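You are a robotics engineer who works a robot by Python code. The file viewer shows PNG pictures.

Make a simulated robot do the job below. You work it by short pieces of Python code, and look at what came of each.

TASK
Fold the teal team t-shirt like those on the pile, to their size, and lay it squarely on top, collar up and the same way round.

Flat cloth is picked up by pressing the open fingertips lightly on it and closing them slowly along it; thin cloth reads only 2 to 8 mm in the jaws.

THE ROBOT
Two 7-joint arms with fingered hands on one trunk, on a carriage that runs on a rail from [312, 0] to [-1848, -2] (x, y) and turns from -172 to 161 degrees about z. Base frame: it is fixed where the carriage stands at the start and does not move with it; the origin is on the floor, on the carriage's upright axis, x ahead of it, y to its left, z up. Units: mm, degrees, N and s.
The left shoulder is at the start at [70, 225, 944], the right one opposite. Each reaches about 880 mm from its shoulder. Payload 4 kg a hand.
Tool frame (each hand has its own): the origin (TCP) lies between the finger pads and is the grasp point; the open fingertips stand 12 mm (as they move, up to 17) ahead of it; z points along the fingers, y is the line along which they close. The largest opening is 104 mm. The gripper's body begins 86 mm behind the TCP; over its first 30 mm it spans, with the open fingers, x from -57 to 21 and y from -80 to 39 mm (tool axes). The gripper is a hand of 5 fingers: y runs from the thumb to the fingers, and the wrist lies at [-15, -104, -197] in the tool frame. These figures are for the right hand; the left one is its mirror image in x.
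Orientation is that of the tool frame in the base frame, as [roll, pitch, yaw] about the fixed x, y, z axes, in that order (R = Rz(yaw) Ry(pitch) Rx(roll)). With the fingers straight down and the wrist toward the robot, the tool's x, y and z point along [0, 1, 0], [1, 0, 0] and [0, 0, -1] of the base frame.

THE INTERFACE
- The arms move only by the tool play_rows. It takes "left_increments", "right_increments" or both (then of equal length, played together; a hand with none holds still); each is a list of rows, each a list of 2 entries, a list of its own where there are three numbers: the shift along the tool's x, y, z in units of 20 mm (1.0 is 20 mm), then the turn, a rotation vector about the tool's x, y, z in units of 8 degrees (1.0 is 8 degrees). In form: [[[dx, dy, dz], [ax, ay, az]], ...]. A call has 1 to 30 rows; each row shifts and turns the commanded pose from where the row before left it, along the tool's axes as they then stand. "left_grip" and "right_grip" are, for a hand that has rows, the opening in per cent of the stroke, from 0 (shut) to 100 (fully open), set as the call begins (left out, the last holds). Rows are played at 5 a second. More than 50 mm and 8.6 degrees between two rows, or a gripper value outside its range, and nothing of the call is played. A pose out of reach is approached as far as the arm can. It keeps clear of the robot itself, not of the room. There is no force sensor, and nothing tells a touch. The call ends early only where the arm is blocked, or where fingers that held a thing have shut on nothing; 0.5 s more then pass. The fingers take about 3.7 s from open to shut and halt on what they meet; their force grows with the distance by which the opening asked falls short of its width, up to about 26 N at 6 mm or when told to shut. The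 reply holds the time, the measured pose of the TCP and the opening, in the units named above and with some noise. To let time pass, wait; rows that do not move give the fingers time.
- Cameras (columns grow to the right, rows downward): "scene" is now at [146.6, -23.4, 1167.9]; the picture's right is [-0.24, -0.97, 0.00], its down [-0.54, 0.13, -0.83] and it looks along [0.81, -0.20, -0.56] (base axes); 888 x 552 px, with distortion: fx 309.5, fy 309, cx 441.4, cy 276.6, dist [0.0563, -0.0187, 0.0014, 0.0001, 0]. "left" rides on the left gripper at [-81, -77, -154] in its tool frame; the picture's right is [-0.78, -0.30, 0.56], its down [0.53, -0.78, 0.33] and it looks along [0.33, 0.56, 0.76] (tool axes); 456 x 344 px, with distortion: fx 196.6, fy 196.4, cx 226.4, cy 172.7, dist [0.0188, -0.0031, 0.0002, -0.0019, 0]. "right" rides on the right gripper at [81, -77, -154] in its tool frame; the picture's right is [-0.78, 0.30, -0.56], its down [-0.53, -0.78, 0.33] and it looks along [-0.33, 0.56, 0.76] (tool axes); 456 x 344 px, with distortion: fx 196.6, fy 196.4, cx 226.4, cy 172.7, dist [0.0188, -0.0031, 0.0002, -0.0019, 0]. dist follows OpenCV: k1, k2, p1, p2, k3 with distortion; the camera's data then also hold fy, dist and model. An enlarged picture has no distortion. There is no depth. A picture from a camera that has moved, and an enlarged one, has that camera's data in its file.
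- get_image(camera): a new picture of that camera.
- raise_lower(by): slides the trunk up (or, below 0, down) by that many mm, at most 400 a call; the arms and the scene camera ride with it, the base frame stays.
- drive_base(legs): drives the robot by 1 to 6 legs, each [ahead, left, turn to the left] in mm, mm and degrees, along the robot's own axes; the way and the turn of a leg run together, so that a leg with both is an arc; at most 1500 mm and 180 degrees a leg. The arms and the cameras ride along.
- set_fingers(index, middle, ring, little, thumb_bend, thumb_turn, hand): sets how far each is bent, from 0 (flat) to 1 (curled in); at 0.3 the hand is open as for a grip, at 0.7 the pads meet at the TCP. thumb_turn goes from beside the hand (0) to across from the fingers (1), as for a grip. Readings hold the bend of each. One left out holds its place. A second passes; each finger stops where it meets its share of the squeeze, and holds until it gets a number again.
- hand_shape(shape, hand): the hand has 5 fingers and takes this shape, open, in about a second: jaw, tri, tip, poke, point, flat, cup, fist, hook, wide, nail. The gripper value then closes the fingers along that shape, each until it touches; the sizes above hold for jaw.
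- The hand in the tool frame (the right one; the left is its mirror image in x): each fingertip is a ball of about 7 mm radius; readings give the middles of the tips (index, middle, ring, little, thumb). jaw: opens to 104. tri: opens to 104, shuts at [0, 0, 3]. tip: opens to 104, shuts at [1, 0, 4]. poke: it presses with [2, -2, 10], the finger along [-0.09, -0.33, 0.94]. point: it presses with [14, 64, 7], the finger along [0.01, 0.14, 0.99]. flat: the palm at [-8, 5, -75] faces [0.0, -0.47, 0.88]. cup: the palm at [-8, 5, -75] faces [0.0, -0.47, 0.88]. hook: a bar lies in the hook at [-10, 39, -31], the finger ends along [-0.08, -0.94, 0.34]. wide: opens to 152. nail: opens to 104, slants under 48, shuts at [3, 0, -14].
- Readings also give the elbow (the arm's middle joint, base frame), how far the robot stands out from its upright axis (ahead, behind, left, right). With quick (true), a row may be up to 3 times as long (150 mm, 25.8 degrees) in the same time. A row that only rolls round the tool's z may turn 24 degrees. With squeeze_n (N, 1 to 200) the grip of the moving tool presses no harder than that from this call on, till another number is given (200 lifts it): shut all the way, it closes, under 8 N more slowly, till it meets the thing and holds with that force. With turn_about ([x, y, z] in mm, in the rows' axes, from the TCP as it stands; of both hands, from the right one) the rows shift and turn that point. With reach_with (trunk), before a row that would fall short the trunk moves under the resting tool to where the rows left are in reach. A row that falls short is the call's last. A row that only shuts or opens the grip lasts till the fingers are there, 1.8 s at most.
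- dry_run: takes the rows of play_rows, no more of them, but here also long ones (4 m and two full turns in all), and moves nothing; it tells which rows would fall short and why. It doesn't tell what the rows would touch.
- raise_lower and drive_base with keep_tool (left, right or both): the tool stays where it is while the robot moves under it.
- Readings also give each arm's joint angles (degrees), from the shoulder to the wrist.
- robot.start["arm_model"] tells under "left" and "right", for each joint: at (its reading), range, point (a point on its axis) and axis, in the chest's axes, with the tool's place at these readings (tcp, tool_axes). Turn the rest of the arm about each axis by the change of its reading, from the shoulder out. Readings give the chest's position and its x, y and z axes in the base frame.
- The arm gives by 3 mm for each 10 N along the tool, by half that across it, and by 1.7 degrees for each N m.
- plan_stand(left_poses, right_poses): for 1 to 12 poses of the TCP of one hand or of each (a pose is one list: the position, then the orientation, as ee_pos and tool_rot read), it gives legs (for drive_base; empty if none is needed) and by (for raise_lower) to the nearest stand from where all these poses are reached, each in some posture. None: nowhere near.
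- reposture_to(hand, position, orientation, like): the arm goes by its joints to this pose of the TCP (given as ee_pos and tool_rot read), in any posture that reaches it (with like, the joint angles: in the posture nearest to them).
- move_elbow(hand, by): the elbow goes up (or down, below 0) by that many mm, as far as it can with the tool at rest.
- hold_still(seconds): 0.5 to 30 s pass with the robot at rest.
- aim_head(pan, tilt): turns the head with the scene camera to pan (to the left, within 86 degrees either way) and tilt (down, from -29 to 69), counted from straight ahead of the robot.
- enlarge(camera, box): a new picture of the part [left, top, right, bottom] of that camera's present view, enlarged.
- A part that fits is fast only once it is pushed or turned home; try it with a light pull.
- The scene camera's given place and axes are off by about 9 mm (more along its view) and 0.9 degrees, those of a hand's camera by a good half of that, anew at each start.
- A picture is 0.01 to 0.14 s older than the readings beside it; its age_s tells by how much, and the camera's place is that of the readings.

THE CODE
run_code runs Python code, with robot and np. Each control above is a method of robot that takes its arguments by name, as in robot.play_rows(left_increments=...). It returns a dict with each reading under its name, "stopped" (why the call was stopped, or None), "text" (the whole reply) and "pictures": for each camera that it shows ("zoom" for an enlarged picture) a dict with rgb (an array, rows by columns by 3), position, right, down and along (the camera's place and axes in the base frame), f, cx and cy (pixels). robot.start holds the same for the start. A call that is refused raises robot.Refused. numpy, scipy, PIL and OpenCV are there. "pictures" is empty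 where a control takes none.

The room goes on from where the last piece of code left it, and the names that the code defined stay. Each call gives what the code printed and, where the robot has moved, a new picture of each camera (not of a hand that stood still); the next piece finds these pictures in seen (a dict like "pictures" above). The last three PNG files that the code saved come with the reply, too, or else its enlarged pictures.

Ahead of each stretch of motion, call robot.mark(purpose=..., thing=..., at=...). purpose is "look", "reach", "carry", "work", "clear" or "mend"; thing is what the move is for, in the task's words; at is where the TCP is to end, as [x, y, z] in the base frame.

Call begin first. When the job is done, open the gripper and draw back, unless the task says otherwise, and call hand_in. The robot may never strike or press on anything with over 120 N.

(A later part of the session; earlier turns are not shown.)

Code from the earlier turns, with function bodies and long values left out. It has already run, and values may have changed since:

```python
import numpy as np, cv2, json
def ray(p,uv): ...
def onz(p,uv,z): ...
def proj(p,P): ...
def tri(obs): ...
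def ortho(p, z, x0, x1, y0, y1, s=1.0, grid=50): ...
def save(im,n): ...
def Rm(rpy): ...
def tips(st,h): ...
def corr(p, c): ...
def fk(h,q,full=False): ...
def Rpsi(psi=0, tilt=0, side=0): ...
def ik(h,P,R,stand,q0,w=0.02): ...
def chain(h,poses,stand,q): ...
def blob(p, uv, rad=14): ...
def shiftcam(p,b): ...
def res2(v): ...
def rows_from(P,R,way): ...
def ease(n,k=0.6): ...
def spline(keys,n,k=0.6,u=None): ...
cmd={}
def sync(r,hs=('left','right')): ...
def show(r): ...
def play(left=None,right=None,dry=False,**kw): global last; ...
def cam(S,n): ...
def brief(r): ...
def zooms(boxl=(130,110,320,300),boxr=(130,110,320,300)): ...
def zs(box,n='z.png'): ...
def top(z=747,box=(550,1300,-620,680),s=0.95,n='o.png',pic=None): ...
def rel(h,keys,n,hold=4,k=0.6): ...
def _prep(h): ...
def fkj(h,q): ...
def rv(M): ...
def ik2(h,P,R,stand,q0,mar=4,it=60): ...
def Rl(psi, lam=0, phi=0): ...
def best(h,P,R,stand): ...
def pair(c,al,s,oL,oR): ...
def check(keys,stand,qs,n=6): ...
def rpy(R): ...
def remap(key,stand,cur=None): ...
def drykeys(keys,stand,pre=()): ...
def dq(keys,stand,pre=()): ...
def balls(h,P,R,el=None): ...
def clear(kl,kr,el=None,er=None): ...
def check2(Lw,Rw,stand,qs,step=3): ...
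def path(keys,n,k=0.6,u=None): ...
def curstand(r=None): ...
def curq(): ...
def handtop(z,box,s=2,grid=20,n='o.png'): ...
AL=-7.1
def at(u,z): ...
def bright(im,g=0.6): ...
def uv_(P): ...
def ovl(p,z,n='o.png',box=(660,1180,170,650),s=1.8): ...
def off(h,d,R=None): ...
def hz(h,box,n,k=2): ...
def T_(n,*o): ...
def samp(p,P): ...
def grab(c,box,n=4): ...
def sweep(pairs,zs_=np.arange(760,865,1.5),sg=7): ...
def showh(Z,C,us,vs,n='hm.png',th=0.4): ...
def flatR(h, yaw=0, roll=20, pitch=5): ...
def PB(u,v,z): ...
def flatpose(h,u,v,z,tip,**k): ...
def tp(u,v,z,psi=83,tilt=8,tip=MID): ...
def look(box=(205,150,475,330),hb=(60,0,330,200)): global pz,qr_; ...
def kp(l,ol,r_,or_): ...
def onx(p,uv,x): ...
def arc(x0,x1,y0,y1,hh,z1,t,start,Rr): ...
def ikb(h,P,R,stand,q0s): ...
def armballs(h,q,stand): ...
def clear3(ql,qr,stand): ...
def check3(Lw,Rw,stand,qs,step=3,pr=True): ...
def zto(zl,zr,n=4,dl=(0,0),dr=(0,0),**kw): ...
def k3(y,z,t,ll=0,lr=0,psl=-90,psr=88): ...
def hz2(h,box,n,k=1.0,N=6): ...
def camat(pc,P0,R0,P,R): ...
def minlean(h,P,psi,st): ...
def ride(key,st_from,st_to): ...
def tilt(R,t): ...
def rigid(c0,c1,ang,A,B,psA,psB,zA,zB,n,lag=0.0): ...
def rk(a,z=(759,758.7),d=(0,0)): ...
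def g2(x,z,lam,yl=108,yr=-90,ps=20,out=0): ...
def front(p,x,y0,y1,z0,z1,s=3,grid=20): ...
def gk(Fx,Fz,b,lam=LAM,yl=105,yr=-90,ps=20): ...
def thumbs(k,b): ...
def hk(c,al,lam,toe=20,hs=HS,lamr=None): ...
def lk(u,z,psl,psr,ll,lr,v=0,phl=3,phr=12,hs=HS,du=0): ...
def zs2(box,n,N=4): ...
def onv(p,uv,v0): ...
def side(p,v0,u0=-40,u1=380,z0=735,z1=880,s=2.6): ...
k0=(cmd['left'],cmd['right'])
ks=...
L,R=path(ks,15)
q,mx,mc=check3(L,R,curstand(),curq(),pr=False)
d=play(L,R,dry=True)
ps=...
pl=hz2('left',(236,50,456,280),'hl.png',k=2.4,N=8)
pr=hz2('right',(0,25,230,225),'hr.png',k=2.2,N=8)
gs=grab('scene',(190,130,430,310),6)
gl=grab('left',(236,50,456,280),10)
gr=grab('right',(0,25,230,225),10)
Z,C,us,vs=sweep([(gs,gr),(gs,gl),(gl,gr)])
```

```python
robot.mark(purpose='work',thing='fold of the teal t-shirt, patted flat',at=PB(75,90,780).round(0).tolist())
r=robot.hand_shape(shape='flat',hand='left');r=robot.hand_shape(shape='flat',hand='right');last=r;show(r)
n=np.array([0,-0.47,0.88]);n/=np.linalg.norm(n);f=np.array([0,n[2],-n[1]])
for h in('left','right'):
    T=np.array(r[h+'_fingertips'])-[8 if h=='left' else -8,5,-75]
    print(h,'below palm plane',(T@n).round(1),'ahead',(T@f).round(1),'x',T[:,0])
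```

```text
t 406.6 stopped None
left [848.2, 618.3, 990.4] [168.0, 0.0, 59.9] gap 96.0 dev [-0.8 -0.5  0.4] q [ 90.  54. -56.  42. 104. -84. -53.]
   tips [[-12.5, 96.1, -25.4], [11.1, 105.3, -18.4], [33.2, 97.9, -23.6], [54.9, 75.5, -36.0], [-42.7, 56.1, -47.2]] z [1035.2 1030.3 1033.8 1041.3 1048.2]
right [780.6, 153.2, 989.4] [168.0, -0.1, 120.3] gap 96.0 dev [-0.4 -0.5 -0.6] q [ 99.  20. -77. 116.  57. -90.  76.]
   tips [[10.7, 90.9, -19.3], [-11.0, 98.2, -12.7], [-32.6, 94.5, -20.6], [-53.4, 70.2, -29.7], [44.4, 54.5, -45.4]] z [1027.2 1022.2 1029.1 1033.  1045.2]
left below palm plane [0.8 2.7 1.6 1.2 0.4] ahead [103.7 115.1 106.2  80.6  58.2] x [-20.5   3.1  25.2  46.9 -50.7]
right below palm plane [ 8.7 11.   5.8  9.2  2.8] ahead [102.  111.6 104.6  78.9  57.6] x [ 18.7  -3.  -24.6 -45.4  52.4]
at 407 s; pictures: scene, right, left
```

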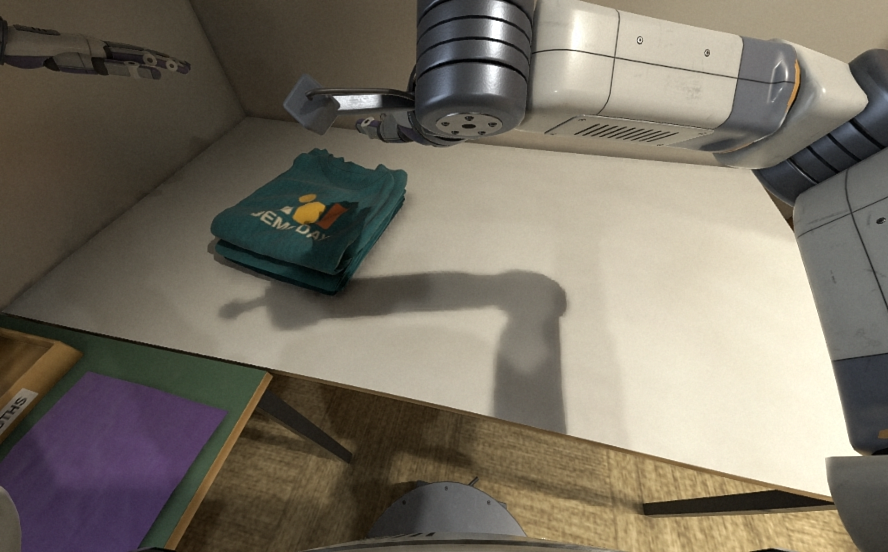

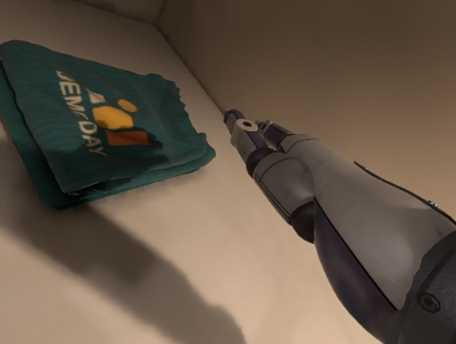

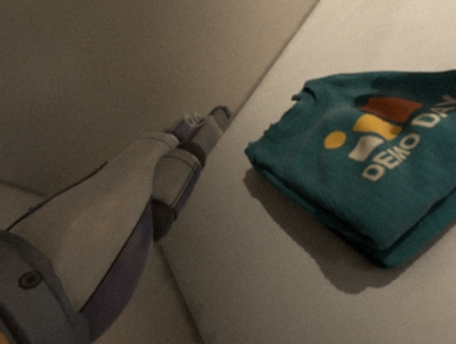

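```python
def palm(u,v,z,lam=31):
    out=[]
    for s,px in((1,8),(-1,-8)):
        ps_=AL-s*48;R=Rl(ps_,lam,ps_);out.append((PB(u,s*v,z)-R@[px,5,-75],R))
    return tuple(out)
kT=palm(42,112,809)
L,R=path([(cmd['left'],cmd['right']),palm(42,135,925),palm(42,112,865),kT],17,u=[0,0.42,0.68,1])
q,mx,mc=check3(L,R,curstand(),curq(),step=4);print(mx,mc)
d=play(L,R,dry=True)
if 'every row' in d['text'] and mc>12:
    r=play(L+[kT[0]]*2,R+[kT[1]]*2);brief(r);print(uv_(tips(r,'left')).tolist(),uv_(tips(r,'right')).tolist())
    ps=zs2((170,130,430,330),'z.png',2)
```

```text
0 [844. 610. 979.] [781. 171. 979.] e 0 0 clear 217 24 0 [ 87.  56. -55.  46. 107. -83. -54.] [ 98.  17. -78. 115.  54. -89.  77.] [ 470.  544. 1039.] [ 759. -218. 1091.]
4 [817. 557. 909.] [781. 274. 909.] e 0 0 clear 177 25 0 [ 67.  63. -48.  60. 125. -77. -66.] [ 91.   5. -89. 106.  32. -79.  83.] [421. 558. 986.] [ 757. -144. 1044.]
8 [805. 513. 829.] [782. 336. 829.] e 0 0 clear 114 11 11 [ 53.  61. -45.  60. 136. -77. -83.] [ 82.  -2. -99.  96.  12. -69.  89.] [414. 550. 944.] [ 743. -104.  988.]
12 [804. 505. 771.] [784. 344. 771.] e 0 0 clear 97 11 11 [ 47.  59. -45.  58. 137. -75. -89.] [  76.   -4. -103.   90.    5.  -66.   93.] [415. 542. 922.] [733. -95. 955.]
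16 [804. 505. 742.] [784. 344. 742.] e 0 0 clear 97 11 11 [ 46.  56. -45.  55. 137. -75. -93.] [  73.   -4. -105.   87.    2.  -64.   95.] [420. 536. 911.] [727. -93. 938.]
0.08003483966782378 97.18010320813633
every row is in reach
left fingertips at the last pose, as now bent (base frame): [[832.0, 441.0, 813.0], [857.0, 445.0, 812.0], [871.0, 465.0, 813.0], [874.0, 498.0, 812.0], [781.0, 460.0, 811.0]]
right fingertips at the last pose, as now bent (base frame): [[827.0, 396.0, 804.0], [849.0, 387.0, 803.0], [857.0, 365.0, 806.0], [851.0, 333.0, 803.0], [771.0, 392.0, 809.0]]
l cmd z 742.1 dev [-1.5 -0.7  0.3] rot [149.1, -0.2, 35.0] gap 0.0 tips [[96.8, -24.7], [107.0, -19.5], [56.9, -47.1]] None
r cmd z 742.1 dev [-1.2 -0.5 -0.3] rot [149.0, 0.2, 131.0] gap 0.0 tips [[95.8, -24.6], [107.2, -20.1], [56.4, -47.2]] None
[[96.0, 20.0, 813.0], [120.0, 26.0, 814.0], [130.0, 49.0, 813.0], [129.0, 83.0, 812.0], [44.0, 35.0, 812.0]] [[96.0, -22.0, 812.0], [120.0, -28.0, 814.0], [129.0, -49.0, 813.0], [129.0, -84.0, 811.0], [43.0, -36.0, 811.0]]
at 412 s; pictures: scene, right, left, z.png
```

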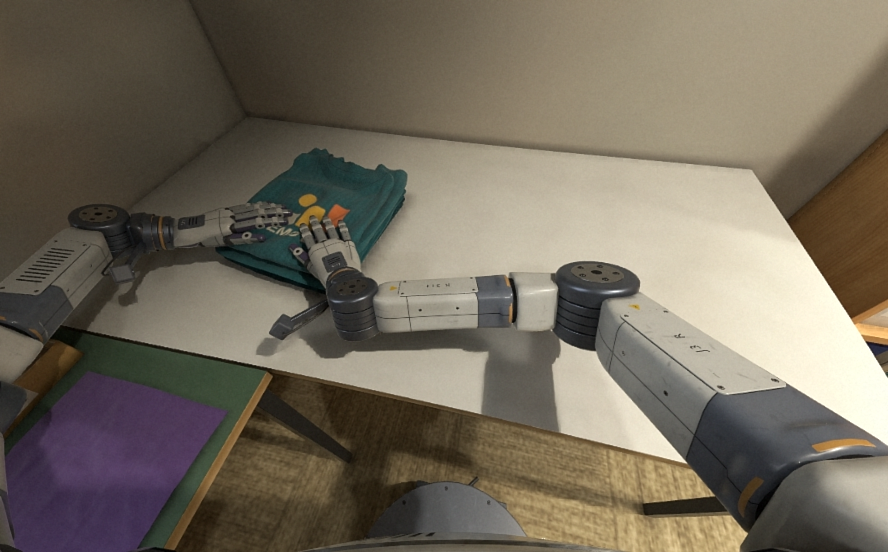

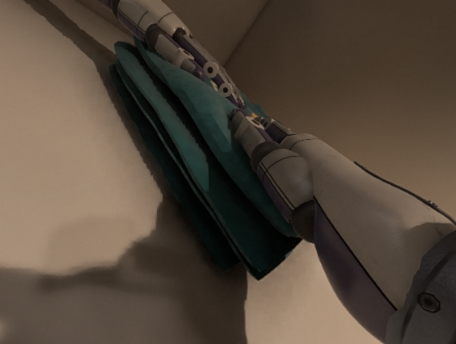

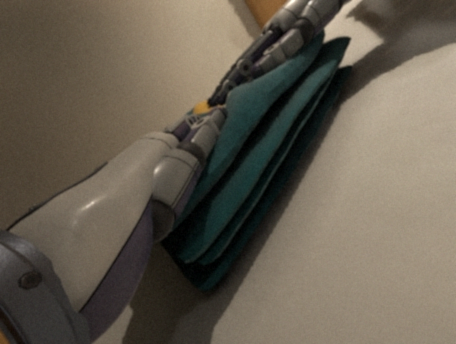

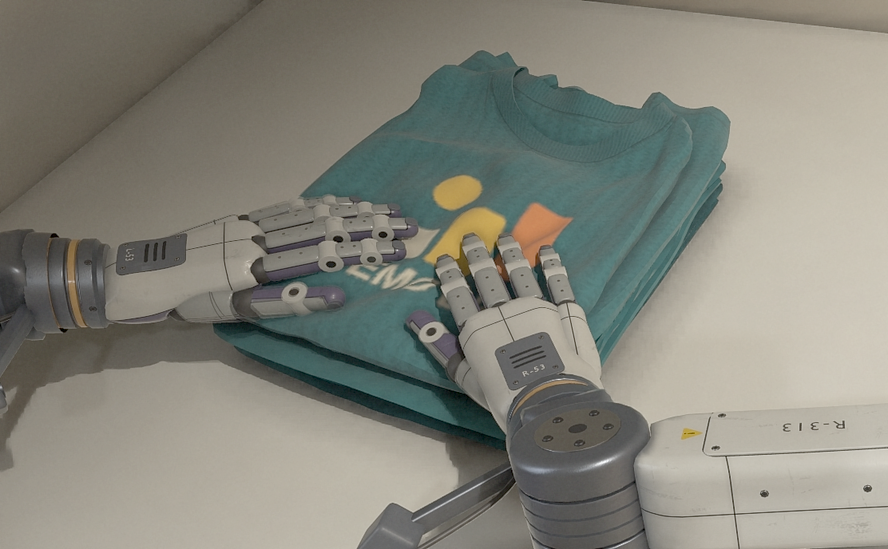

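```python
kT2=palm(42,112,803)
L,R=path([kT,kT2],3)
r=play(L+[kT2[0]]*2,R+[kT2[1]]*2);brief(r);print(uv_(tips(r,'left')).tolist(),uv_(tips(r,'right')).tolist())
```

```text
l cmd z 736.1 dev [-1.3 -0.1  1.2] rot [149.2, -0.2, 35.0] gap 0.0 tips [[95.7, -24.8], [107.0, -19.5], [55.8, -46.7]] None
r cmd z 736.1 dev [-0.8 -0.7 -0.5] rot [149.0, 0.3, 130.9] gap 0.0 tips [[95.6, -24.2], [106.1, -19.5], [56.4, -47.2]] None
[[96.0, 22.0, 808.0], [120.0, 27.0, 809.0], [130.0, 50.0, 808.0], [129.0, 83.0, 807.0], [43.0, 35.0, 806.0]] [[95.0, -22.0, 806.0], [121.0, -29.0, 807.0], [130.0, -49.0, 807.0], [130.0, -84.0, 806.0], [43.0, -36.0, 805.0]]
at 415 s; pictures: scene, right, left
```

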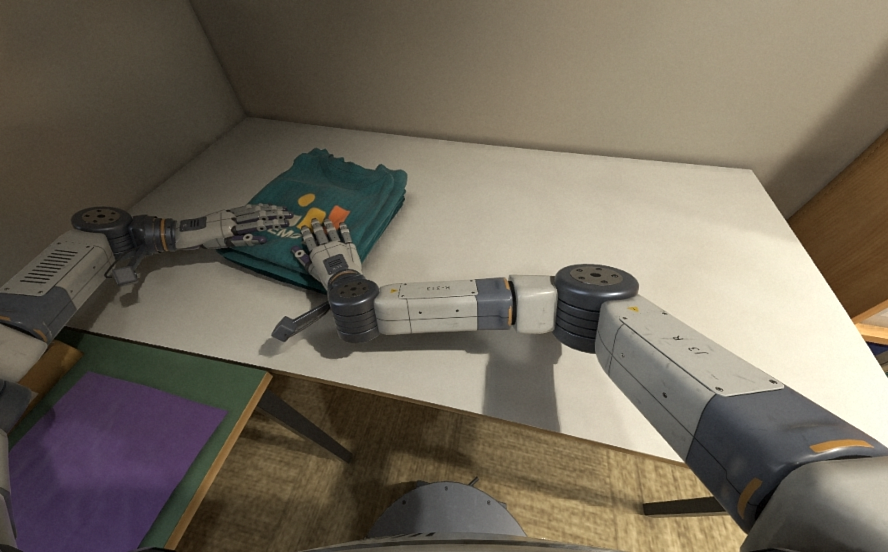

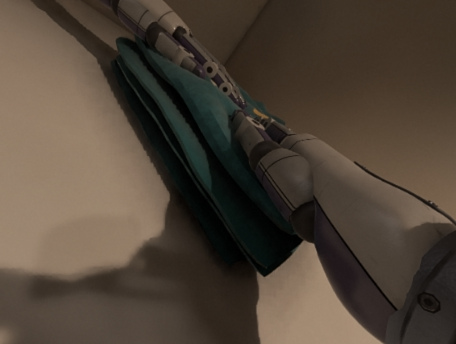

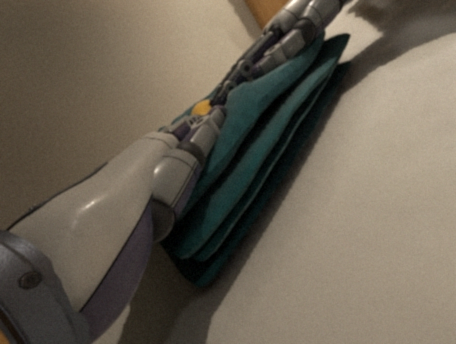

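```python
robot.mark(purpose='clear',thing='teal t-shirt on the pile',at=[760,640,985])
kF=kp(PB(10,205,985),(-35,16,-35),PB(0,-285,985),(32,16,32))
L,R=path([kT2,palm(42,112,865),palm(30,150,945),kF],16,u=[0,0.28,0.58,1])
q,mx,mc=check3(L,R,curstand(),curq(),pr=False);print(mx,mc)
d=play(L,R,dry=True)
if 'every row' in d['text'] and mc>12:
    r=play(L,R);brief(r)
    r=robot.hand_shape(shape='jaw',hand='left');r=robot.hand_shape(shape='jaw',hand='right');last=r
    ps=zs2((190,130,430,310),'z.png')
    save(ovl(ps,812,None),'o.png');save(side(ps,-140),'s.png')
```

```text
0.07484443570470949 97.20156307982253
every row is in reach
left fingertips at the last pose, as now bent (base frame): [[833.0, 574.0, 1036.0], [855.0, 587.0, 1032.0], [860.0, 610.0, 1035.0], [853.0, 643.0, 1041.0], [779.0, 576.0, 1046.0]]
right fingertips at the last pose, as now bent (base frame): [[765.0, 204.0, 1033.0], [786.0, 190.0, 1032.0], [790.0, 168.0, 1034.0], [781.0, 135.0, 1039.0], [713.0, 205.0, 1045.0]]
l cmd z 985.0 dev [-1.5 -0.2  0.7] rot [164.2, 0.0, 54.9] gap 96.0 tips [[95.8, -24.3], [107.0, -19.5], [57.2, -47.0]] None
r cmd z 985.0 dev [ 0.  -0.7 -1.1] rot [163.7, 0.0, 122.1] gap 0.0 tips [[95.6, -24.2], [106.1, -19.5], [57.2, -47.6]] None
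at 422 s; pictures: scene, right, left, z.png, o.png, s.png
```

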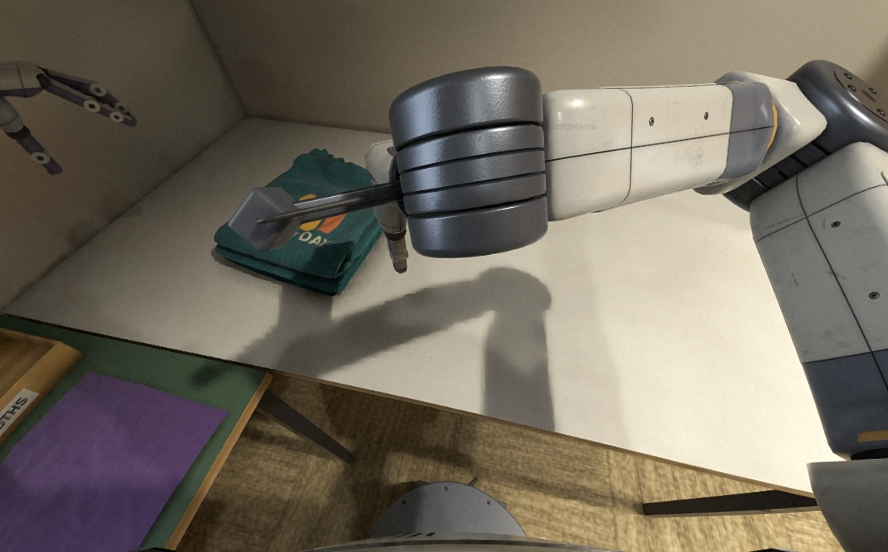

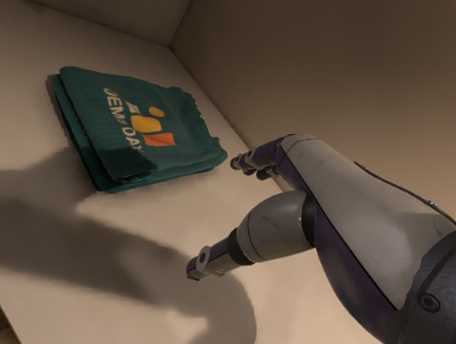

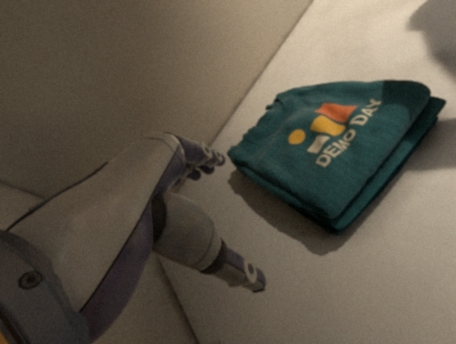

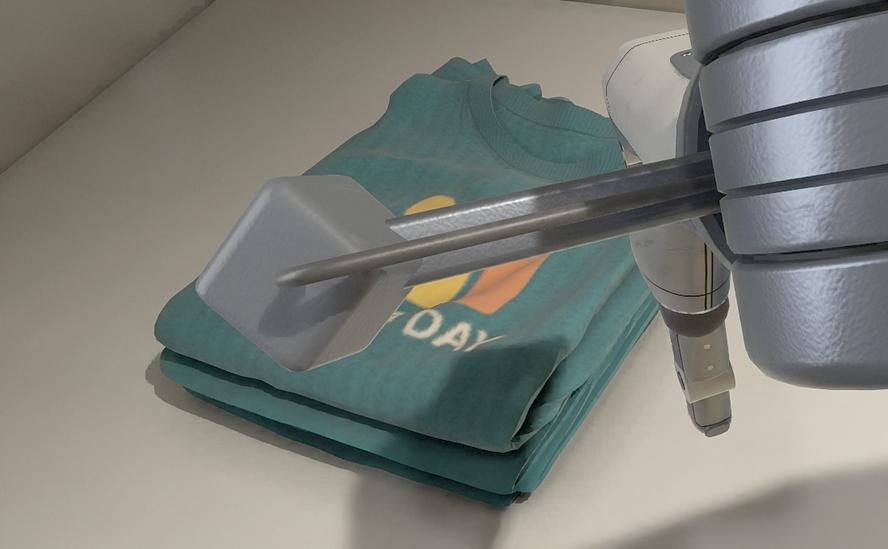

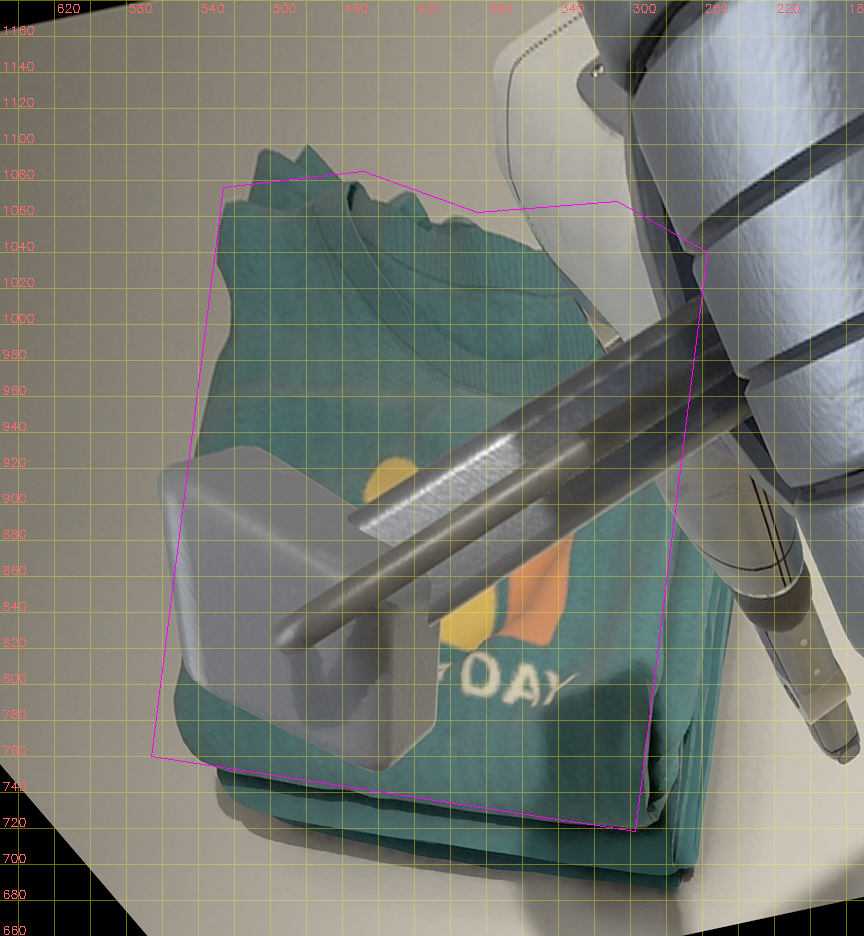

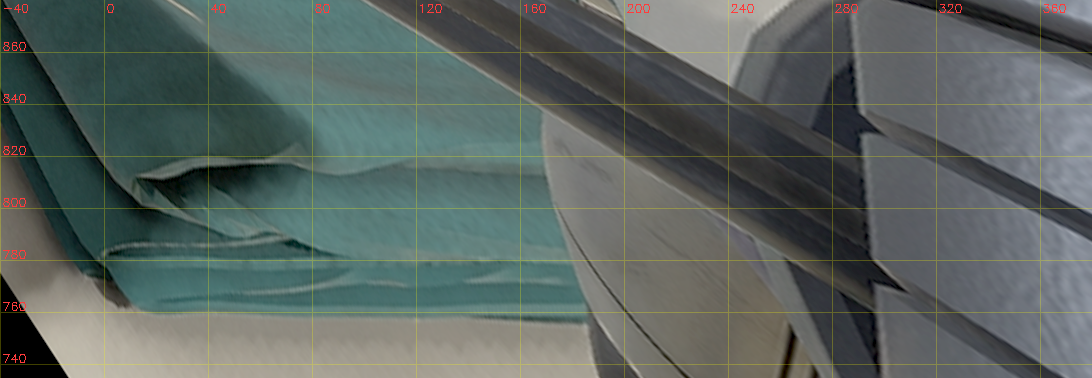

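```python
pl=hz2('left',(215,55,456,250),'hl.png',k=2.2,N=8);pr=hz2('right',(30,50,240,210),'hr.png',k=2.2,N=8)
gl=grab('left',(215,55,456,250),10);gr=grab('right',(30,50,240,210),10)
a=ovl(gl,805,None,s=1.3);b=ovl(gr,805,None,s=1.3);save(np.hstack([a,b]),'o.png')
print(last['left_finger_gap'],last['right_finger_gap'],last['left_shape'],last['right_shape'],tips(last,'left')[:,2].min(),tips(last,'right')[:,2].min())
```

```text
99.2 99.2 jaw jaw 967.8851571103655 966.3528636225107
at 422 s; pictures: hl.png, hr.png, o.png
```

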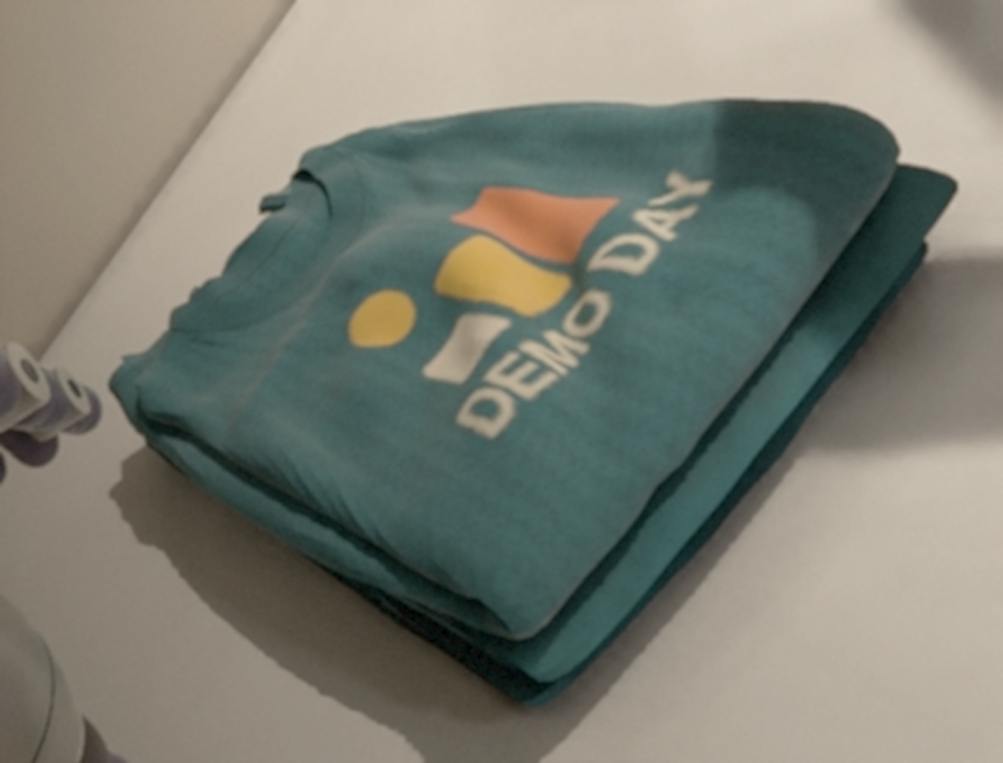

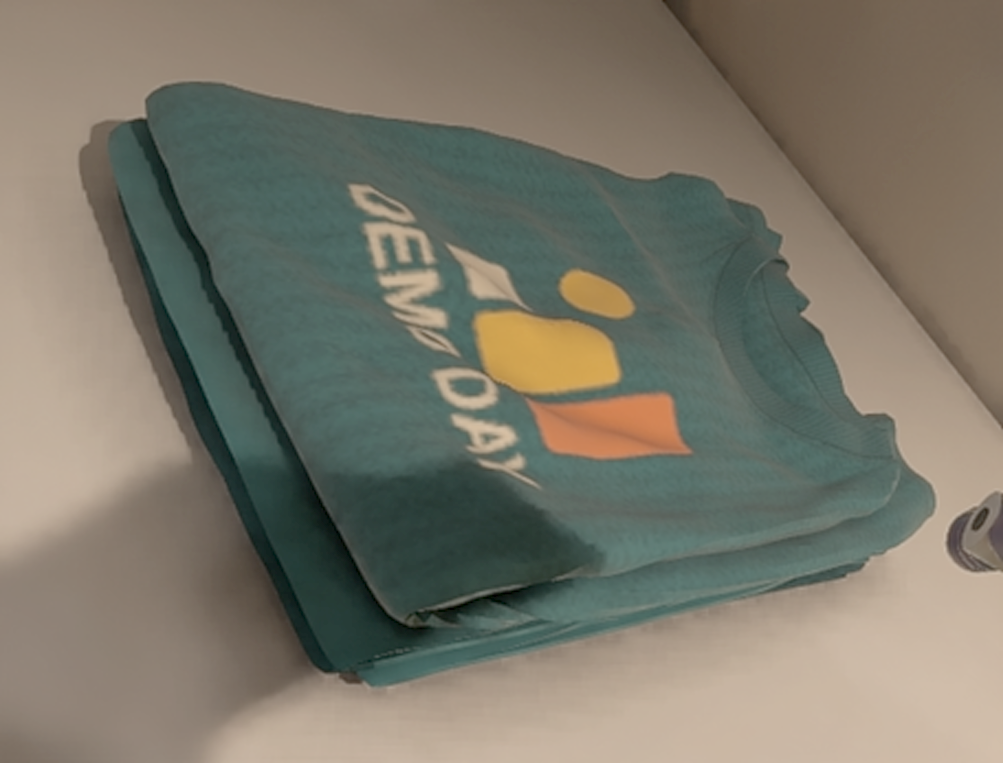

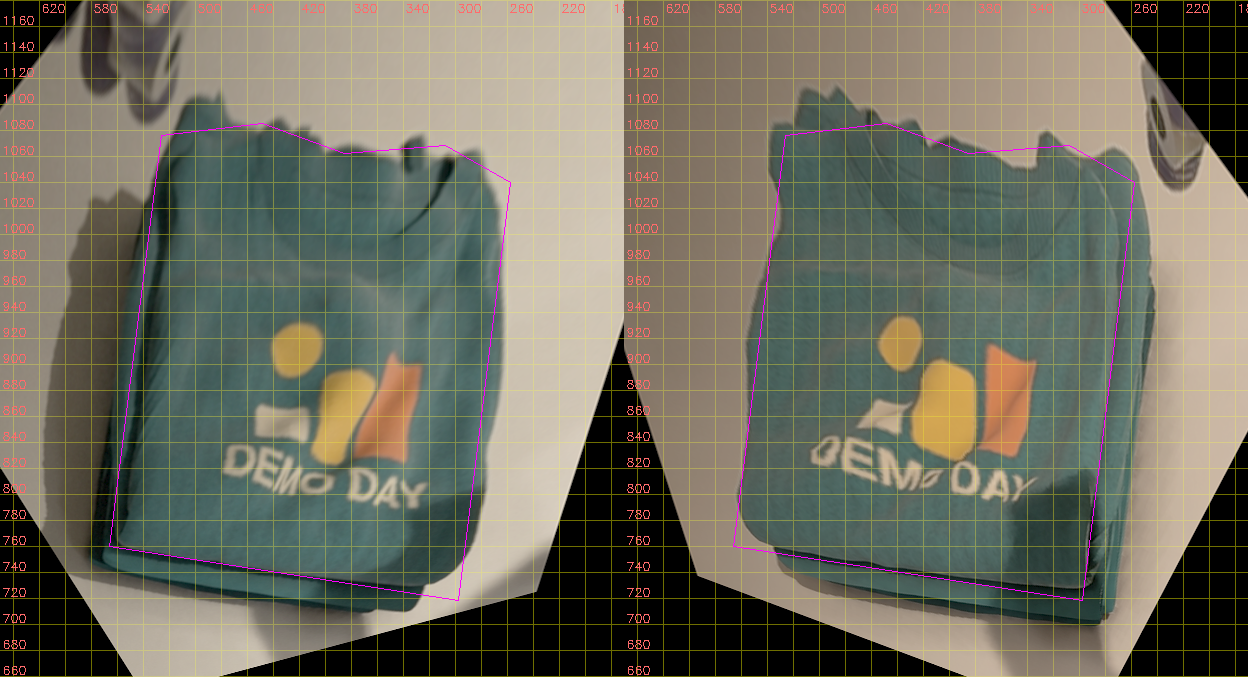

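Request:
hand_in()

```text
Handed in.
```

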